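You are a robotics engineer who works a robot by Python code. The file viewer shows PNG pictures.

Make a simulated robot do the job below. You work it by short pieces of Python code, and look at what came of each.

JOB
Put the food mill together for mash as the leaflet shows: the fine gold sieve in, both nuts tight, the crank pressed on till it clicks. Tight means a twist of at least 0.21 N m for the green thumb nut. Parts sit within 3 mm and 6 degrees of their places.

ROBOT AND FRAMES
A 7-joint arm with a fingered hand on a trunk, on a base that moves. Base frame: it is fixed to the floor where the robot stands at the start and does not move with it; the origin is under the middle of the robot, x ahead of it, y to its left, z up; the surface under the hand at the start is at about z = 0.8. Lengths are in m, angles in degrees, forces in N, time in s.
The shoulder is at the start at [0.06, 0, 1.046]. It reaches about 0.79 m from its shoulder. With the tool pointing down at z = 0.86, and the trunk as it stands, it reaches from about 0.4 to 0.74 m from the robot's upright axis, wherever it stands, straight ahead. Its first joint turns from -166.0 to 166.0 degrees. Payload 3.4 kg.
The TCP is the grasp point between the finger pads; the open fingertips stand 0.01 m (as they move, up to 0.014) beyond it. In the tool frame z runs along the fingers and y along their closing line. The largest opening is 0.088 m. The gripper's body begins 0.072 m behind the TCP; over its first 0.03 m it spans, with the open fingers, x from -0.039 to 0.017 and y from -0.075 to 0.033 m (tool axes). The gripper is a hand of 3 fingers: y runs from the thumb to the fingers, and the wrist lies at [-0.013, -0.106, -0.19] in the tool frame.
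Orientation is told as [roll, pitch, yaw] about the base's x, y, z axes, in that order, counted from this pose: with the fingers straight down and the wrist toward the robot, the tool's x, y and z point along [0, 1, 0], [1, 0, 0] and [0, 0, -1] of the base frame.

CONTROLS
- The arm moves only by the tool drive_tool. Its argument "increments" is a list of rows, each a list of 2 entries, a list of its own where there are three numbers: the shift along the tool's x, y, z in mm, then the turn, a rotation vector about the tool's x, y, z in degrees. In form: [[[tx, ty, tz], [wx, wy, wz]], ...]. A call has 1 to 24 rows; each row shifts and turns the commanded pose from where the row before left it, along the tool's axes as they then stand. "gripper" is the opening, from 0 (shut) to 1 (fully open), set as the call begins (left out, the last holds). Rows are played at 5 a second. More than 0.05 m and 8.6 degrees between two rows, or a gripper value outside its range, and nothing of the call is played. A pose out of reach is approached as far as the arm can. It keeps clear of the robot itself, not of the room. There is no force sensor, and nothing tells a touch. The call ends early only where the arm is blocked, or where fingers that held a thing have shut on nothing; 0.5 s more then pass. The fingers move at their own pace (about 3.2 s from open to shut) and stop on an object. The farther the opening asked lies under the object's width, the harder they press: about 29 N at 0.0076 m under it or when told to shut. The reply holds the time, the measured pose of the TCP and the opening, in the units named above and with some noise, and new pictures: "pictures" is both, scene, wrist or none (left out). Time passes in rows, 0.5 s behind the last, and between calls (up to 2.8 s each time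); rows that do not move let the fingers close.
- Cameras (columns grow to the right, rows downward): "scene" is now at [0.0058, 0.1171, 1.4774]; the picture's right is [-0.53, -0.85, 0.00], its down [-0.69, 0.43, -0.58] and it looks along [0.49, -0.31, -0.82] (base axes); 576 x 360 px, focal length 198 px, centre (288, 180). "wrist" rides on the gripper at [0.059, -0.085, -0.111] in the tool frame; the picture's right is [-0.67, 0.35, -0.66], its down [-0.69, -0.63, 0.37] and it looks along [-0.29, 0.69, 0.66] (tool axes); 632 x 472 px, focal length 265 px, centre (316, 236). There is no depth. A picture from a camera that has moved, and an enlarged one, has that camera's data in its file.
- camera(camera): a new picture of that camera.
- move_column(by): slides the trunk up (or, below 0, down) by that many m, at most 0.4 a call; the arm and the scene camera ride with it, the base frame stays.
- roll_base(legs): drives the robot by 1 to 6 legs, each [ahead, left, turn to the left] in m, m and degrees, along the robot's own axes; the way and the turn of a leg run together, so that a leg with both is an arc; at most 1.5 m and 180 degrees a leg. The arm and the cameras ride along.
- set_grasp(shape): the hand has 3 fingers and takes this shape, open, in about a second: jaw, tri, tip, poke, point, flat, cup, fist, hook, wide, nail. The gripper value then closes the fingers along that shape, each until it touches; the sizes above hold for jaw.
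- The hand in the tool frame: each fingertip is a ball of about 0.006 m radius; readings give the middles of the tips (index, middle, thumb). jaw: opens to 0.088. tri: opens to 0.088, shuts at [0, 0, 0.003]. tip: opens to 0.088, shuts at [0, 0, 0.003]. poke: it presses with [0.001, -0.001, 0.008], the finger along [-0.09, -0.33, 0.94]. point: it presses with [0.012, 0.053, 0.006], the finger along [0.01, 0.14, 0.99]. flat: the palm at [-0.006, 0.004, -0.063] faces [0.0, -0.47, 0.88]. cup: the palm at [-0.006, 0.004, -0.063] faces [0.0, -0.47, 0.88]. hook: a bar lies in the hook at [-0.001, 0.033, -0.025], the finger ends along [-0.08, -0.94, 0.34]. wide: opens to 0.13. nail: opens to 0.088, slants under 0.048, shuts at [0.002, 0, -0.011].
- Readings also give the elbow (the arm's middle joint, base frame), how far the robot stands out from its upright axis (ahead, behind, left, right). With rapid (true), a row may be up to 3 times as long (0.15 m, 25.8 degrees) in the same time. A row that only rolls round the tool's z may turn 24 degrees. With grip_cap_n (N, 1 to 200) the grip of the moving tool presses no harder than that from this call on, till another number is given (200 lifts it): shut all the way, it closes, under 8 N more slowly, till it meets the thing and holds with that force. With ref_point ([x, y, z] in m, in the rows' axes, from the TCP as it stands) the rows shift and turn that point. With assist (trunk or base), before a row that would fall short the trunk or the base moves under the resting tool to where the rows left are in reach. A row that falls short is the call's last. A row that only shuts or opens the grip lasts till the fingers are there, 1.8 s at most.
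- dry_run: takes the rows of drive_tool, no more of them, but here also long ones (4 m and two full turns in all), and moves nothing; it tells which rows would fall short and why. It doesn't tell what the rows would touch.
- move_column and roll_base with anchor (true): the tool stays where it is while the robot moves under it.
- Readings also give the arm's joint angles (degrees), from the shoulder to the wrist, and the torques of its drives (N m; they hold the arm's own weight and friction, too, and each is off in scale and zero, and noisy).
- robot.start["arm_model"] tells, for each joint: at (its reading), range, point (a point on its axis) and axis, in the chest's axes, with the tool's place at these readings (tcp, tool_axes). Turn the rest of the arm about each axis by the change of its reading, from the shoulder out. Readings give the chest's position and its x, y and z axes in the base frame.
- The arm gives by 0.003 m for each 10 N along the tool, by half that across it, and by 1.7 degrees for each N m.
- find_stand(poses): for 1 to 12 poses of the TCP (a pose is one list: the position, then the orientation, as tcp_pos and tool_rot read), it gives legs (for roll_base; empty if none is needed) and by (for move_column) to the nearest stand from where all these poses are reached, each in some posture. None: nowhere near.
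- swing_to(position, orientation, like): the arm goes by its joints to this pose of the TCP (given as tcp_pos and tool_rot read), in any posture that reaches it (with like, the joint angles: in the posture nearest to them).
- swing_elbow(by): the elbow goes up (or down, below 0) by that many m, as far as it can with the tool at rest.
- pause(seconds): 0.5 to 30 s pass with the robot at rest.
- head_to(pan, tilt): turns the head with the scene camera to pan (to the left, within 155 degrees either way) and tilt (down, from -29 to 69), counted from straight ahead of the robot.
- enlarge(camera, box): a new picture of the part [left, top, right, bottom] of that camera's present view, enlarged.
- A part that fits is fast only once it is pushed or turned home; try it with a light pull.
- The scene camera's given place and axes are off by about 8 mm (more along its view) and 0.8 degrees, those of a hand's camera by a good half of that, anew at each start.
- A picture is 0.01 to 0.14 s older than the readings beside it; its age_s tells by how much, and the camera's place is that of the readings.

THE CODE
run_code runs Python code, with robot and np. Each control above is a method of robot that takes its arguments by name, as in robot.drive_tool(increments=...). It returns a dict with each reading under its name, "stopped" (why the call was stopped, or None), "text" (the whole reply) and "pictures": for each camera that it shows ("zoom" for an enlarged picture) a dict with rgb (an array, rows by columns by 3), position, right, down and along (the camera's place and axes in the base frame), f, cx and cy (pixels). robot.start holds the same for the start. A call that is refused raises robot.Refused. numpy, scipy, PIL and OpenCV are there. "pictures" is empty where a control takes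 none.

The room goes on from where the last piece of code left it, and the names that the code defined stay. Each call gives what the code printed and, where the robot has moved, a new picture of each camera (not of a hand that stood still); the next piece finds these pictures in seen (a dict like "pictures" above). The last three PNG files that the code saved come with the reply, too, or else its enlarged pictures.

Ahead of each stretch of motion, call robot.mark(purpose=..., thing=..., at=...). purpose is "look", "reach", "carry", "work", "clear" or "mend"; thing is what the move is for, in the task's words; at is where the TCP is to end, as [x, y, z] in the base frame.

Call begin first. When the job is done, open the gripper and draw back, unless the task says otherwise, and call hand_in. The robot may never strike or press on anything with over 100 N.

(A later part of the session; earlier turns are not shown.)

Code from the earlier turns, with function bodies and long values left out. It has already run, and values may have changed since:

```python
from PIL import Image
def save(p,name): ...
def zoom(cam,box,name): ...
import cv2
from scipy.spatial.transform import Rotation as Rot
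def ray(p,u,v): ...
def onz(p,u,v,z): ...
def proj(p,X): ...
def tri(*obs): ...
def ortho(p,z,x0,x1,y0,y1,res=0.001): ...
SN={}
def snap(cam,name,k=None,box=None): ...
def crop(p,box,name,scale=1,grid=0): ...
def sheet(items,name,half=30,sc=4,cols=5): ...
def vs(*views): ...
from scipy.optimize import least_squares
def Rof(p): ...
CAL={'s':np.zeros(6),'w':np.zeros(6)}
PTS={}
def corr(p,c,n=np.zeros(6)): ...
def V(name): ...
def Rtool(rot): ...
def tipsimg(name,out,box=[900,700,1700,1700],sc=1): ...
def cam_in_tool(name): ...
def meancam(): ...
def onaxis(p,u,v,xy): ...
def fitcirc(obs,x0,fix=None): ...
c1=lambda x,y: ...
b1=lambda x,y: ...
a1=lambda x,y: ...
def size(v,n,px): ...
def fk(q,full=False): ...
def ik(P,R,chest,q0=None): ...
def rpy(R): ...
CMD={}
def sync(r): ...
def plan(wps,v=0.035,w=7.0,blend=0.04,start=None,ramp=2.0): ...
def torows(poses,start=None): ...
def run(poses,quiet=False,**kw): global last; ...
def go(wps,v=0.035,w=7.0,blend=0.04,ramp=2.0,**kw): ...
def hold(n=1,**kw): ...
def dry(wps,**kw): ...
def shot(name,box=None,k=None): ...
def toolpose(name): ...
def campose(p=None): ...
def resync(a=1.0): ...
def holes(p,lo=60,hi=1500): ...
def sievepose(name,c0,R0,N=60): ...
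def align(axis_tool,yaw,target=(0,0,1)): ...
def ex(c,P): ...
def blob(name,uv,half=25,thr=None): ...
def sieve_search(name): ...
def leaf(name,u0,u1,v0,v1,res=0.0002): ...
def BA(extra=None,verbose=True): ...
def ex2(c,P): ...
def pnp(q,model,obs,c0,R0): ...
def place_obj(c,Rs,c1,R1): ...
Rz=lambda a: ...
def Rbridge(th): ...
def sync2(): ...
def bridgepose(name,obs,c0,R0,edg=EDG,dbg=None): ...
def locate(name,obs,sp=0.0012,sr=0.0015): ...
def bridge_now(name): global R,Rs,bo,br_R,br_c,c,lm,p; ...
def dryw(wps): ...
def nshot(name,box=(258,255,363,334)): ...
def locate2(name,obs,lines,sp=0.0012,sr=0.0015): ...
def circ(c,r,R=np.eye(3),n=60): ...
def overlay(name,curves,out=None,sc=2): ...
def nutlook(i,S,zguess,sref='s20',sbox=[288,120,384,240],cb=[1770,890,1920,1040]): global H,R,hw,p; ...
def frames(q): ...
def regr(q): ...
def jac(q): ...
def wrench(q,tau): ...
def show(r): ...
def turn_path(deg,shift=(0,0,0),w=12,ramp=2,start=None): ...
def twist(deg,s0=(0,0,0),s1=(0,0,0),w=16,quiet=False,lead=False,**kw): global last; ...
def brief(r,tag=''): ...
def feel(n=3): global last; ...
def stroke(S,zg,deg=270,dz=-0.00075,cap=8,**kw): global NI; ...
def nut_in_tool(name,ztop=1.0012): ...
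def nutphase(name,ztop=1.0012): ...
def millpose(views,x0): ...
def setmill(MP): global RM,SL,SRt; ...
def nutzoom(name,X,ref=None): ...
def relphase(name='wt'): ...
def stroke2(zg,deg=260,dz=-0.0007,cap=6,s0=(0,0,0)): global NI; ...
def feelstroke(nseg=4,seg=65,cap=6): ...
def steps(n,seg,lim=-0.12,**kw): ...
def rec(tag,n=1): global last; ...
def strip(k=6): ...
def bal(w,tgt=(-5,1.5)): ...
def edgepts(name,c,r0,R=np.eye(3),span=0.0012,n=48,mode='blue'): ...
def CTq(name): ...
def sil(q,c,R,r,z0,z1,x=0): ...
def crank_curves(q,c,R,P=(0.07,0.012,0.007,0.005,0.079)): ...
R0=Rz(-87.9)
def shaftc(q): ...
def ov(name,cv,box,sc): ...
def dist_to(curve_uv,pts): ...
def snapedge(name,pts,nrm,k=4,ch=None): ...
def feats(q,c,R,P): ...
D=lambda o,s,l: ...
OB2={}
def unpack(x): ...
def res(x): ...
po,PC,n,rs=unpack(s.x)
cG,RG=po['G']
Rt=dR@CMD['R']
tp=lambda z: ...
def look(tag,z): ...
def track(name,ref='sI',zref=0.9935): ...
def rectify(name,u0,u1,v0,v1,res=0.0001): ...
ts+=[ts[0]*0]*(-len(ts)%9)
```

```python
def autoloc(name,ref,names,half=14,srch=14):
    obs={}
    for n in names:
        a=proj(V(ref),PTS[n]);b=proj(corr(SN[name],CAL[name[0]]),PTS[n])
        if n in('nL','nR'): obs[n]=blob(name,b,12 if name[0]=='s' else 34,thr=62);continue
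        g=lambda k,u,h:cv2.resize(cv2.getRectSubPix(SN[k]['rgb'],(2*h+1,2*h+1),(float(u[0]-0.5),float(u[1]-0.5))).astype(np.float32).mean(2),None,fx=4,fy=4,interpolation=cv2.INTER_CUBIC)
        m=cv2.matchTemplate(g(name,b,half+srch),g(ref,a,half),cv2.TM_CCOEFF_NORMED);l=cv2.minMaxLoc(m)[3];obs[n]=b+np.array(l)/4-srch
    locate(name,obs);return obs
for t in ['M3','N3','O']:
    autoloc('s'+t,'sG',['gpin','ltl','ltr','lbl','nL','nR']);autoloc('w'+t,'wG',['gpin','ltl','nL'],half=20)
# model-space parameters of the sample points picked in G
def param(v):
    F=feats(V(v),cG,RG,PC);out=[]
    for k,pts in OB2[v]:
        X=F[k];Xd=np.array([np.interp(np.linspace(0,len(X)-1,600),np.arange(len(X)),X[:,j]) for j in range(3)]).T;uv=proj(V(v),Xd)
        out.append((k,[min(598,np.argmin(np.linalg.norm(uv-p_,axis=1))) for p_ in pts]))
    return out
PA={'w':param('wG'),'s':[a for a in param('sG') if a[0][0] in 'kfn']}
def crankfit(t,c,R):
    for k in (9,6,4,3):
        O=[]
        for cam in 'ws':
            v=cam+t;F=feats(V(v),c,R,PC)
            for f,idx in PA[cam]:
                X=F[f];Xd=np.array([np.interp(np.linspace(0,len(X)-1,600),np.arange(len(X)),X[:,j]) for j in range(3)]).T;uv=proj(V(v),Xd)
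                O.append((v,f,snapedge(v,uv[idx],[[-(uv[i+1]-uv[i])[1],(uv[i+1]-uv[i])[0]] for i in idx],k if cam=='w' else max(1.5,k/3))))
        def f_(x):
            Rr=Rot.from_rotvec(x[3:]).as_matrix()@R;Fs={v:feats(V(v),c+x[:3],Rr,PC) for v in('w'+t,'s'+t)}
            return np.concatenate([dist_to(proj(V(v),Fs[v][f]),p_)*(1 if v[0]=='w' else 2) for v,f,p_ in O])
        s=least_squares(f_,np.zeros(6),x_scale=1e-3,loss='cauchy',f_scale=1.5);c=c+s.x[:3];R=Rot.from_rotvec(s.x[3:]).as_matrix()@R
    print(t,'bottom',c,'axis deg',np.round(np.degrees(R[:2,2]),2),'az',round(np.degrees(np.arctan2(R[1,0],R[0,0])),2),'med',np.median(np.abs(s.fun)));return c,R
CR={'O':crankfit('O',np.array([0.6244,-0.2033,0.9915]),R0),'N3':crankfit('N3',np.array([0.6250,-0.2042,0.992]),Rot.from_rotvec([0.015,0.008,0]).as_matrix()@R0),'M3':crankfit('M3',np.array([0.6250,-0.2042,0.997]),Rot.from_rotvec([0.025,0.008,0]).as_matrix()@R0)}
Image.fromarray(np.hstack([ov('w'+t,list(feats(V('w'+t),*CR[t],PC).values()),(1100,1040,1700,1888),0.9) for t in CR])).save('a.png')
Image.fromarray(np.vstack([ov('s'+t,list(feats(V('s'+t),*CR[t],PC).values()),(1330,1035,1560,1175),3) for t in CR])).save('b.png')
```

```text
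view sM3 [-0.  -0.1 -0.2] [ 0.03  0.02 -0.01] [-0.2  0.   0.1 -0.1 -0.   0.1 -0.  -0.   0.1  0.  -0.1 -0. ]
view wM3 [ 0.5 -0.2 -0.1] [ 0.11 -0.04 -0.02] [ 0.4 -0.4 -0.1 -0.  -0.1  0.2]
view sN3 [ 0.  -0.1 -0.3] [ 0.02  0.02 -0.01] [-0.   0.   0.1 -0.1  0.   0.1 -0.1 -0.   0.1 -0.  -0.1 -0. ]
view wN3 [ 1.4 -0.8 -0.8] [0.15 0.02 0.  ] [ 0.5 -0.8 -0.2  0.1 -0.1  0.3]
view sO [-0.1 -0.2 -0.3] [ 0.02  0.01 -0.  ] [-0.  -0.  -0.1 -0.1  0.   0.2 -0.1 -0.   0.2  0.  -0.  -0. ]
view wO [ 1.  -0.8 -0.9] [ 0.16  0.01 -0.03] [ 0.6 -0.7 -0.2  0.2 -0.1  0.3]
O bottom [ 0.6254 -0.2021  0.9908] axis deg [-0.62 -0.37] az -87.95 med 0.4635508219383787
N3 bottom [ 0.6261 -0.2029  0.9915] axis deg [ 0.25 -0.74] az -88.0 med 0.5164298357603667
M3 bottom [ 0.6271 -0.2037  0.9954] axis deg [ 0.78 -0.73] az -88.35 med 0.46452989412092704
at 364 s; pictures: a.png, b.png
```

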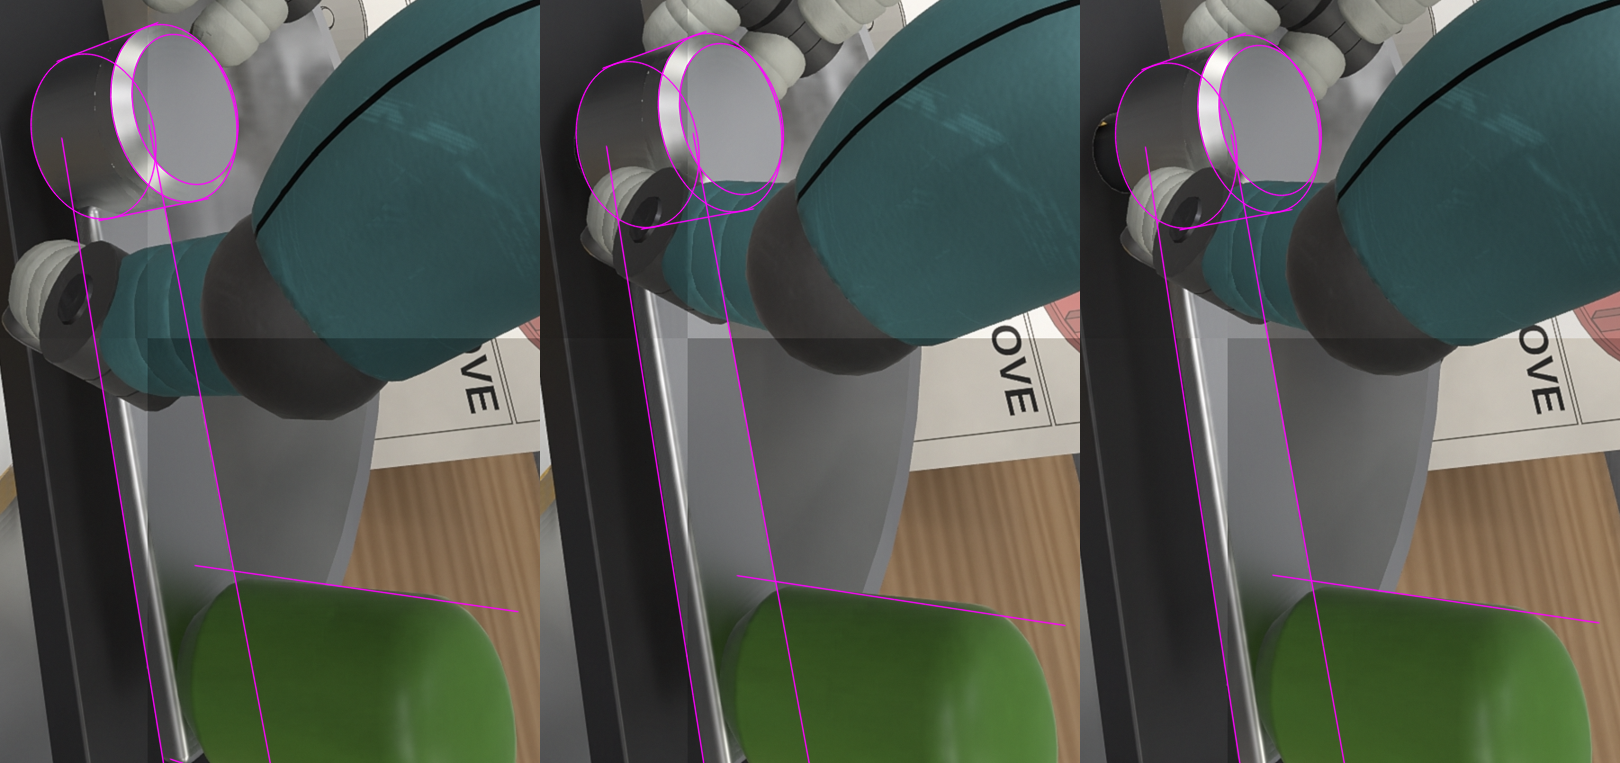

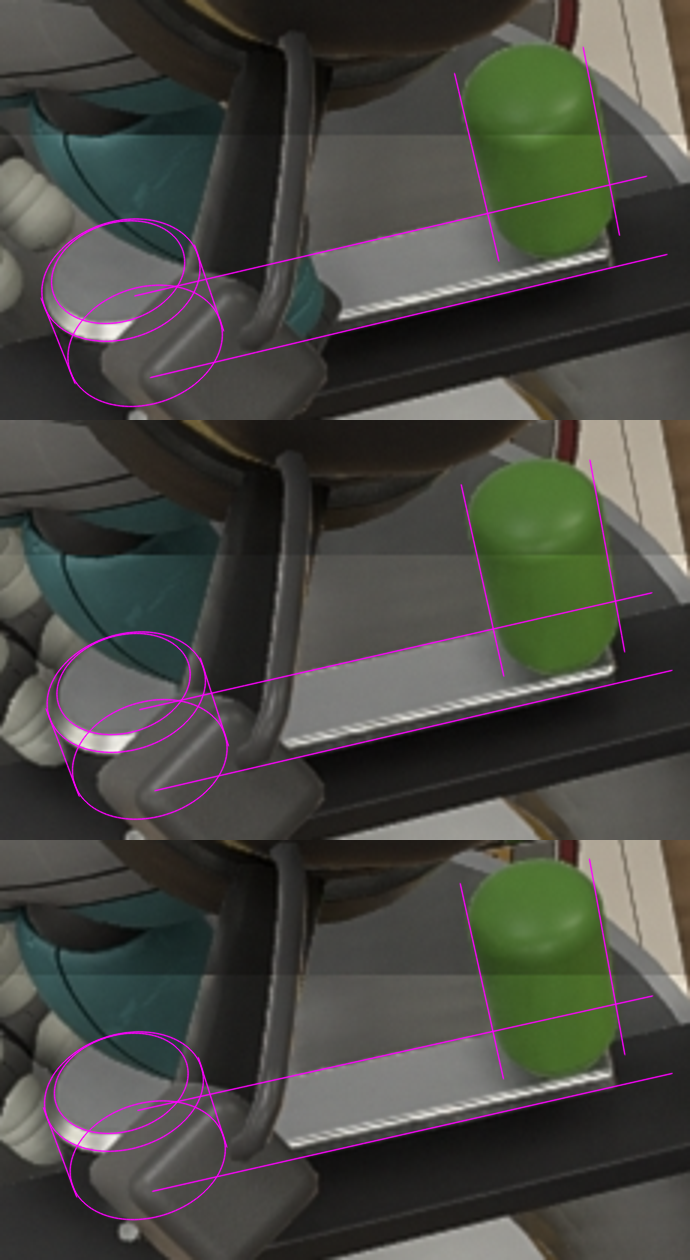

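```python
MC=(PTS['nL']+PTS['nR'])/2
def topview(name,z,half=0.075,res=0.0002):
    U,Vv=np.meshgrid(np.arange(-half,half,res),np.arange(-half,half,res));X=np.stack([MC[0]-Vv,MC[1]-U,U*0+z],-1)
    uv=proj(V(name),X.reshape(-1,3)).reshape(*U.shape,2).astype(np.float32)-0.5
    return cv2.remap(SN[name]['rgb'],uv[...,0],uv[...,1],cv2.INTER_CUBIC)
def holes(name,z):
    im=topview(name,z).astype(float);g=im[...,0];bg=cv2.medianBlur(im.astype(np.uint8),41).astype(float)
    m=(g<0.55*bg[...,0])&(bg[...,0]>1.6*bg[...,2]);n,lab,st,cen=cv2.connectedComponentsWithStats(m.astype(np.uint8))
    a=np.median(st[1:,4][st[1:,4]>60]);ok=(abs(st[:,4]/a-1)<0.22)&(abs(st[:,2]-st[:,3])<4)
    return np.stack([0.075-cen[ok,1]*0.0002,0.075-cen[ok,0]*0.0002],1)
def rings(H):
    best=None
    for d in np.arange(0.005,0.009,0.0001):
        for cx in np.arange(-0.004,0.0041,0.0005):
            for cy in np.arange(-0.004,0.0041,0.0005):
                s=np.exp(2j*np.pi*np.linalg.norm(H-[cx,cy],axis=1)/d).mean()
                if best is None or abs(s)>best[0]: best=(abs(s),cx,cy,d,np.angle(s)/2/np.pi*d)
    f=lambda x:((np.linalg.norm(H-x[:2],axis=1)-x[3])/x[2]+0.5)%1-0.5
    s=least_squares(f,best[1:],x_scale=1e-3,loss='soft_l1',f_scale=0.02);return np.round(s.x*1e3,2),len(H),round(np.std(s.fun)*s.x[2]*1e3,2)
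for z in (0.906,0.9074,0.909):
    for v in ['wG','sG','wO','sO']: print(z,v,rings(holes(v,z)))
ts=[]
for v in ['wO','sO']:
    im=topview(v,0.9074).copy()
    for r_ in (0.06,0.065,0.07): cv2.circle(im,(375,375),int(r_/0.0002),(255,0,255),1)
    ts.append(im)
Image.fromarray(np.hstack(ts)).save('a.png')
```

```text
0.906 wG (array([ 0.74, -0.86,  6.03, -1.01]), 90, np.float64(0.03))
0.906 sG (array([ 0.88, -0.42,  6.01, -1.03]), 102, np.float64(0.03))
0.906 wO (array([ 0.79,  1.38,  6.  , -0.97]), 105, np.float64(0.04))
0.906 sO (array([ 0.68,  0.64,  6.01, -1.  ]), 103, np.float64(0.04))
0.9074 wG (array([ 0.14, -0.96,  5.99, -1.01]), 90, np.float64(0.03))
0.9074 sG (array([-0.12, -0.6 ,  5.99, -1.01]), 101, np.float64(0.03))
0.9074 wO (array([ 0.06,  1.25,  5.96, -0.97]), 104, np.float64(0.04))
0.9074 sO (array([-0.33,  0.45,  5.99, -1.01]), 104, np.float64(0.04))
0.909 wG (array([-0.55, -1.07,  5.95, -0.99]), 91, np.float64(0.03))
0.909 sG (array([-1.26, -0.82,  5.98, -1.01]), 102, np.float64(0.03))
0.909 wO (array([-0.79,  1.11,  5.91, -0.96]), 104, np.float64(0.04))
0.909 sO (array([-1.48,  0.24,  5.98, -1.  ]), 104, np.float64(0.04))
at 364 s; pictures: a.png
```

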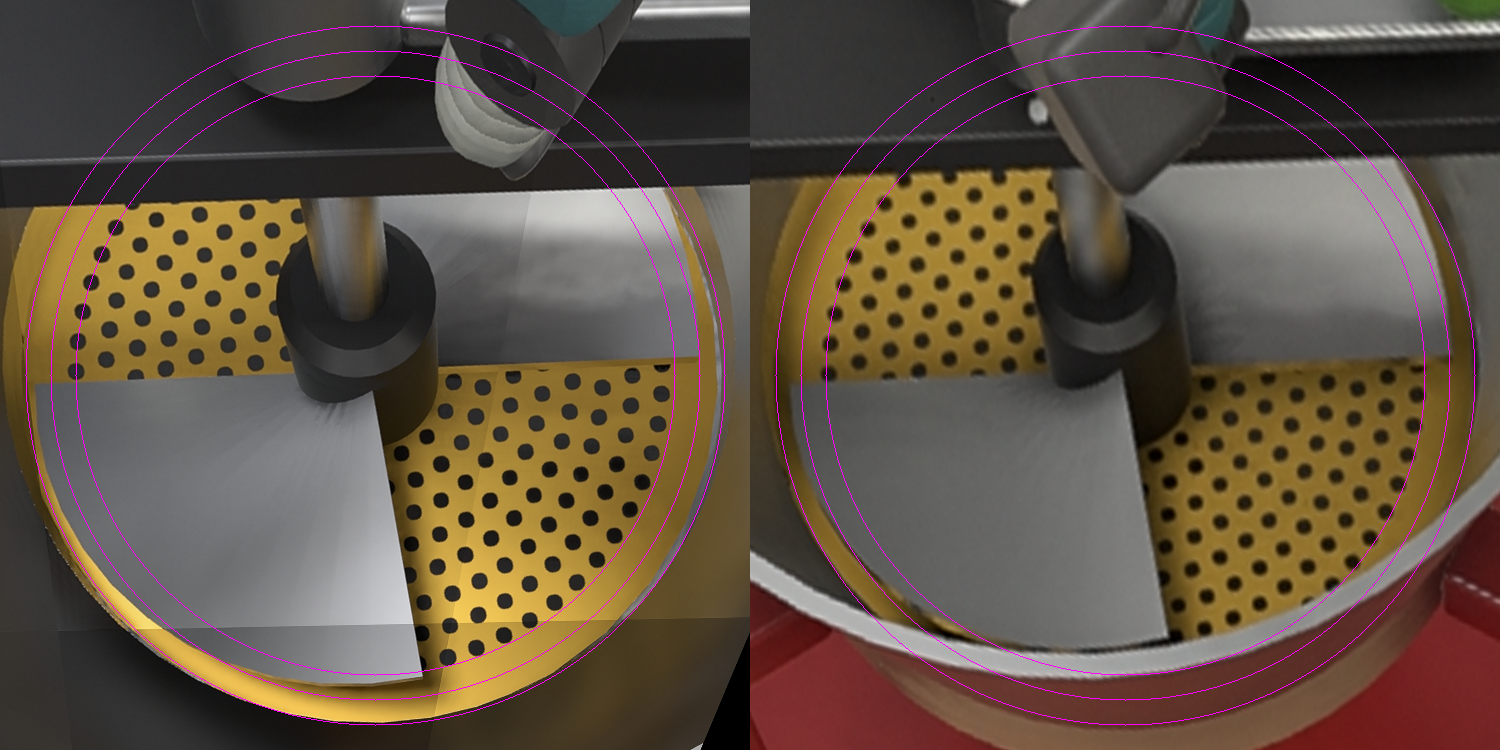

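```python
p0=CMD['p'].copy()
wps=[(np.r_[p0[:2],1.085],None),([0.585,-0.245,1.135],[0,0,42])]
ps=plan(wps,v=0.025,blend=0.03,ramp=3);d=robot.dry_run(increments=torows(ps));print(d['text'])
if 'every row is in reach' in d['text']:
    robot.mark(purpose='clear',thing='crank',at=[0.585,-0.245,1.135])
    run(ps,gripper=0.9)
    shot('wP');shot('sP',box=(90,100,300,280))
    crop(SN['wP'],(300,600,1700,1888),'a.png',0.8,0);crop(SN['sP'],(580,640,1760,1600),'b.png',1.1,0)
```

```text
every row is in reach
fingertips at the last pose, as now bent (base frame): [[0.603, -0.223, 1.132], [0.613, -0.234, 1.132], [0.564, -0.265, 1.133]]
t 366.6 tcp [0.586, -0.2457, 1.1357] [0.1, -0.2, 42.2] gap 0.0779 err mm [ 1.  -0.7  0.7] stop None
  q [-22.4, -13.0, -2.9, 106.0, 16.4, 53.3, -28.8] tips [[0.0045, 0.0461, 0.003], [-0.0104, 0.0462, 0.0021], [-0.001, -0.0461, 0.0025]]
  F [-0.2 -0.4 -0.9] M [0.   0.01 0.01] dtau [ 0.1   0.6  -0.15  0.27 -0.09  0.17 -0.02]
at 367 s; pictures: scene, wrist, a.png, b.png
```

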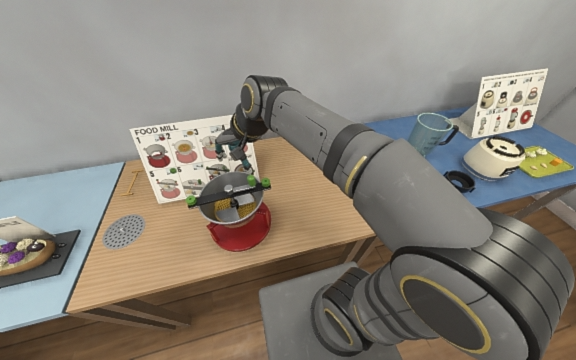

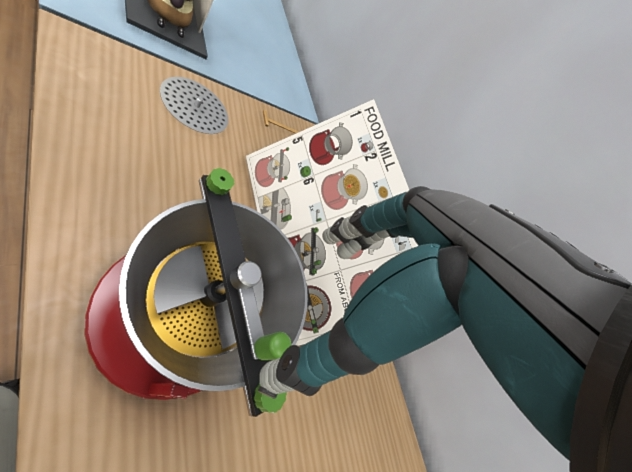

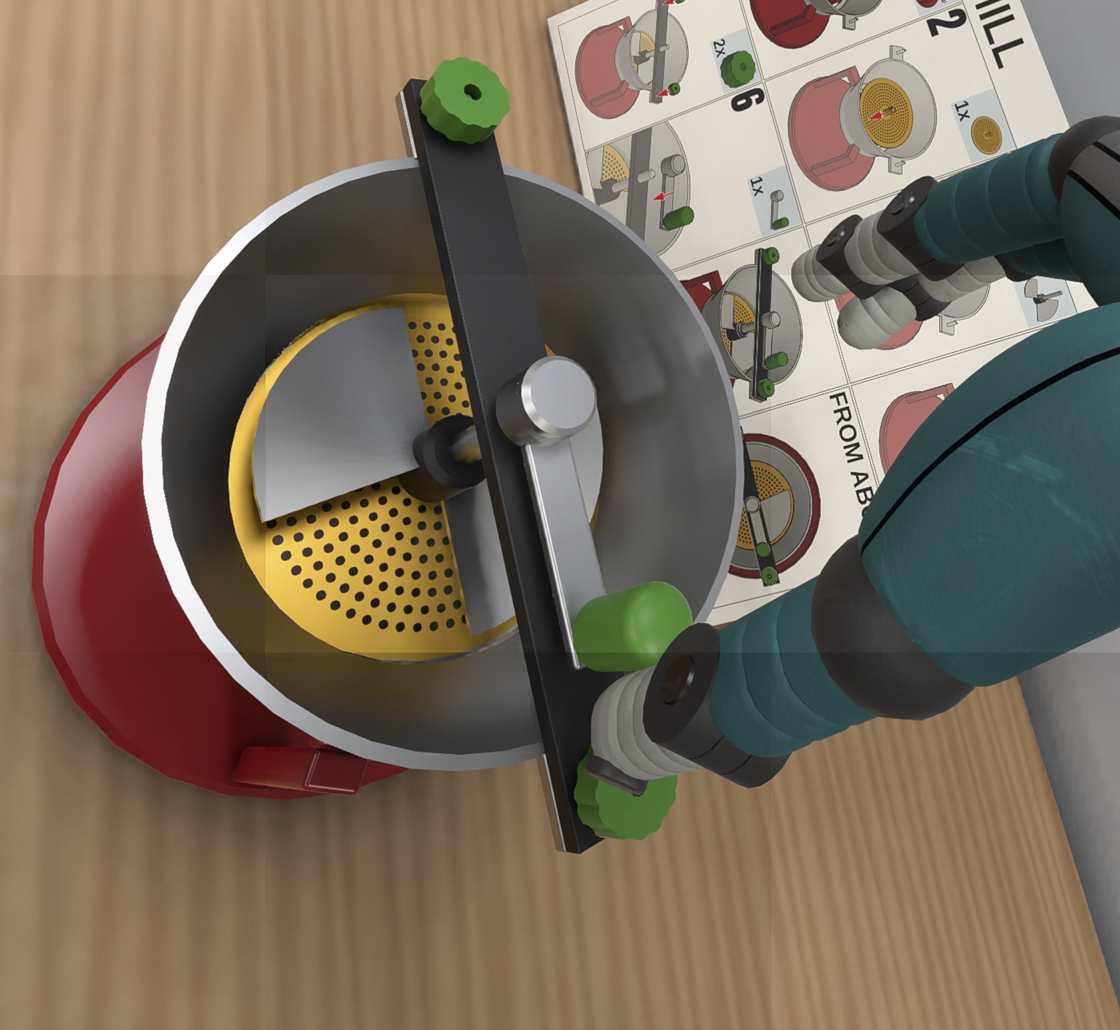

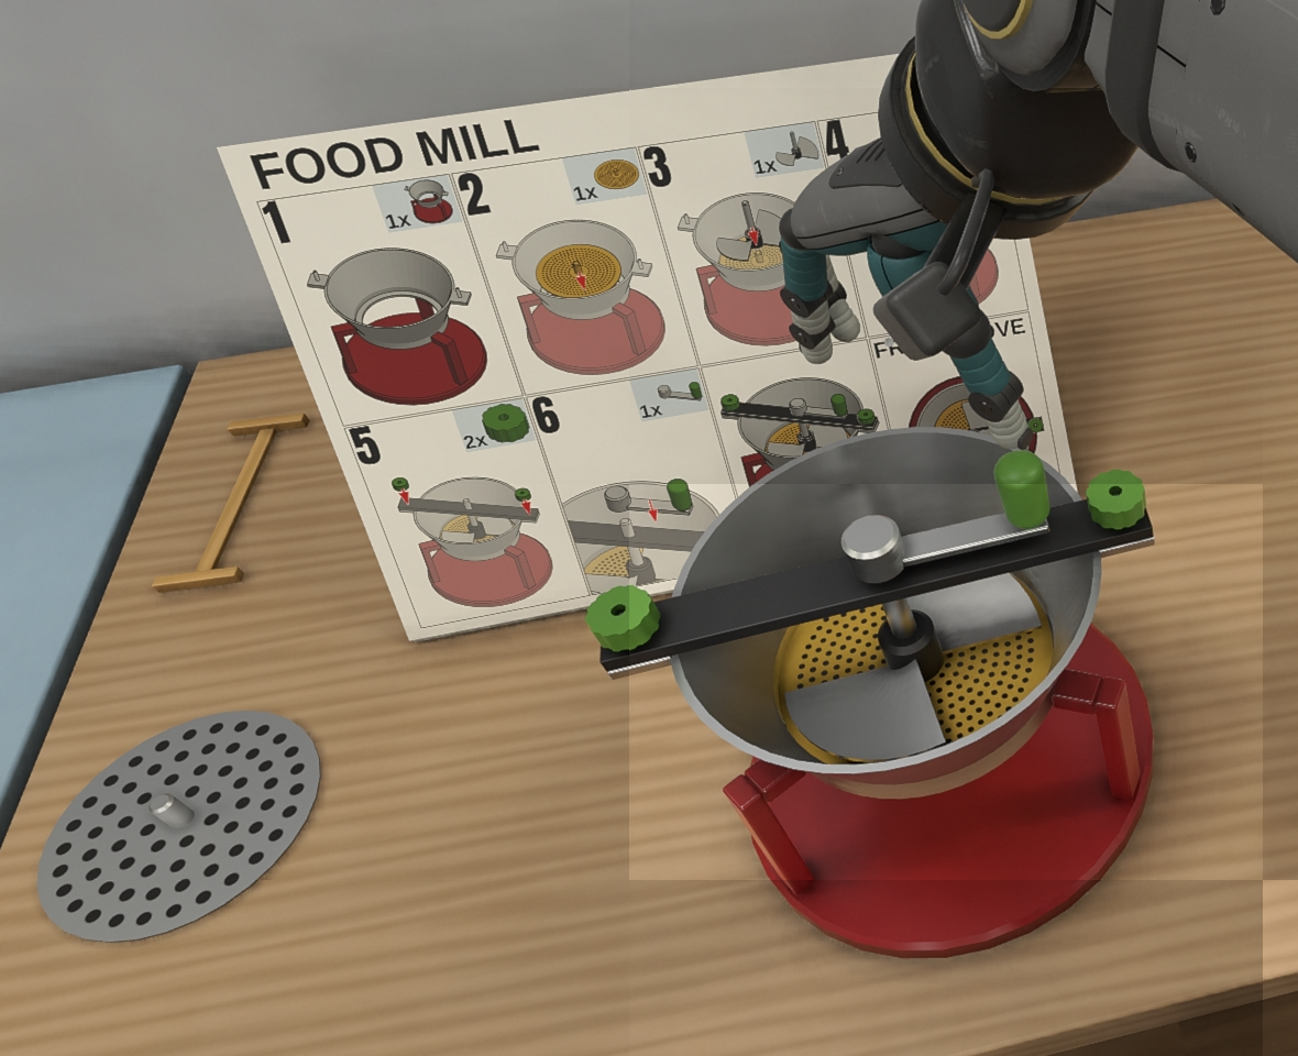

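```python
track('sO');track('sP')
Image.fromarray(np.vstack([np.hstack([crop(SN[k],(x-45,y-35,x+45,y+45),None,5) for k in ['sE','sO','sP']]) for x,y in [(1146,1196),(1595,1088)]])).save('a.png')
print(MC[:2]-PTS['mpin'][:2])
```

```text
knob shift [1.2 3.8] nut [0. 0.] z hub bottom ~ 0.9904
knob shift [1. 4.] nut [-0.2 -0.2] z hub bottom ~ 0.9902
[-0.004  -0.0017]
at 367 s; pictures: a.png
```

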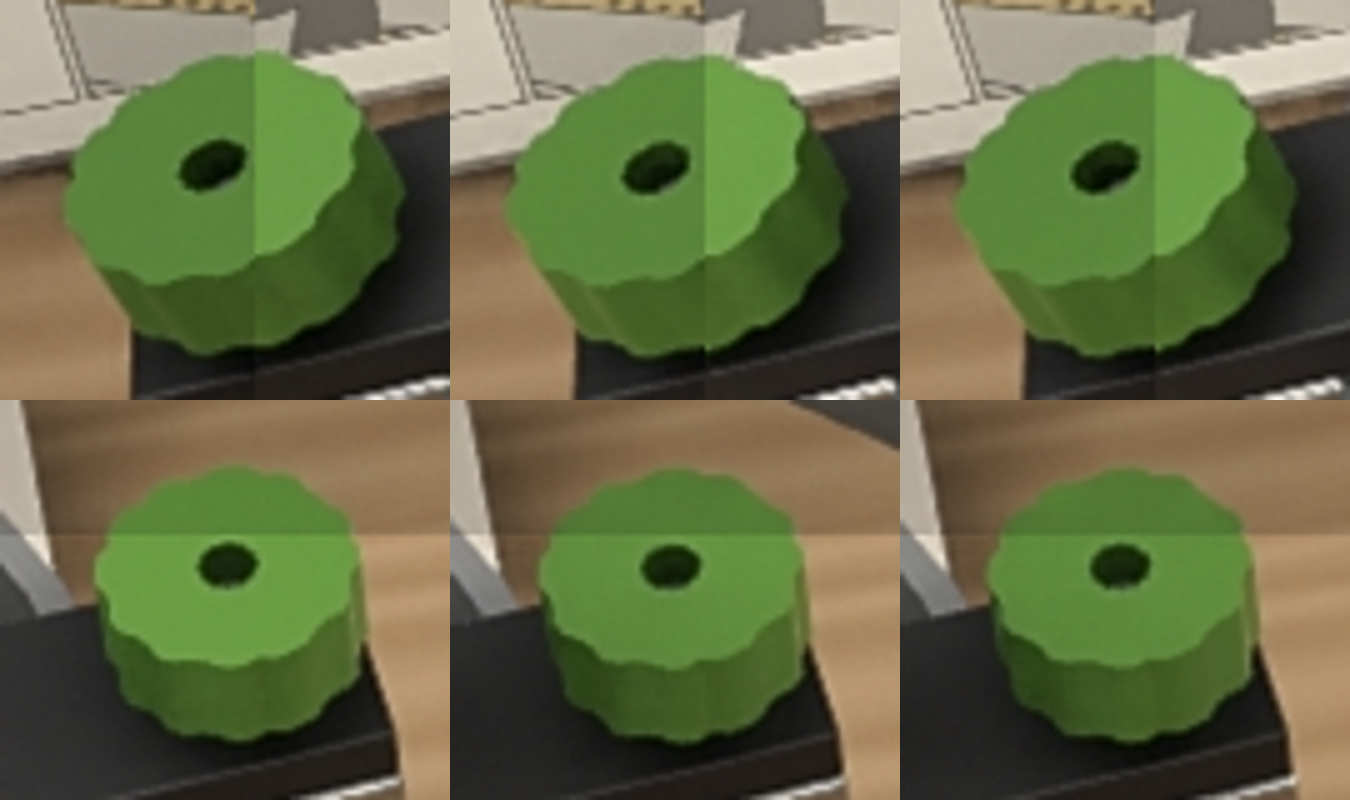

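Request:
hand_in()

```text
Handed in.
```

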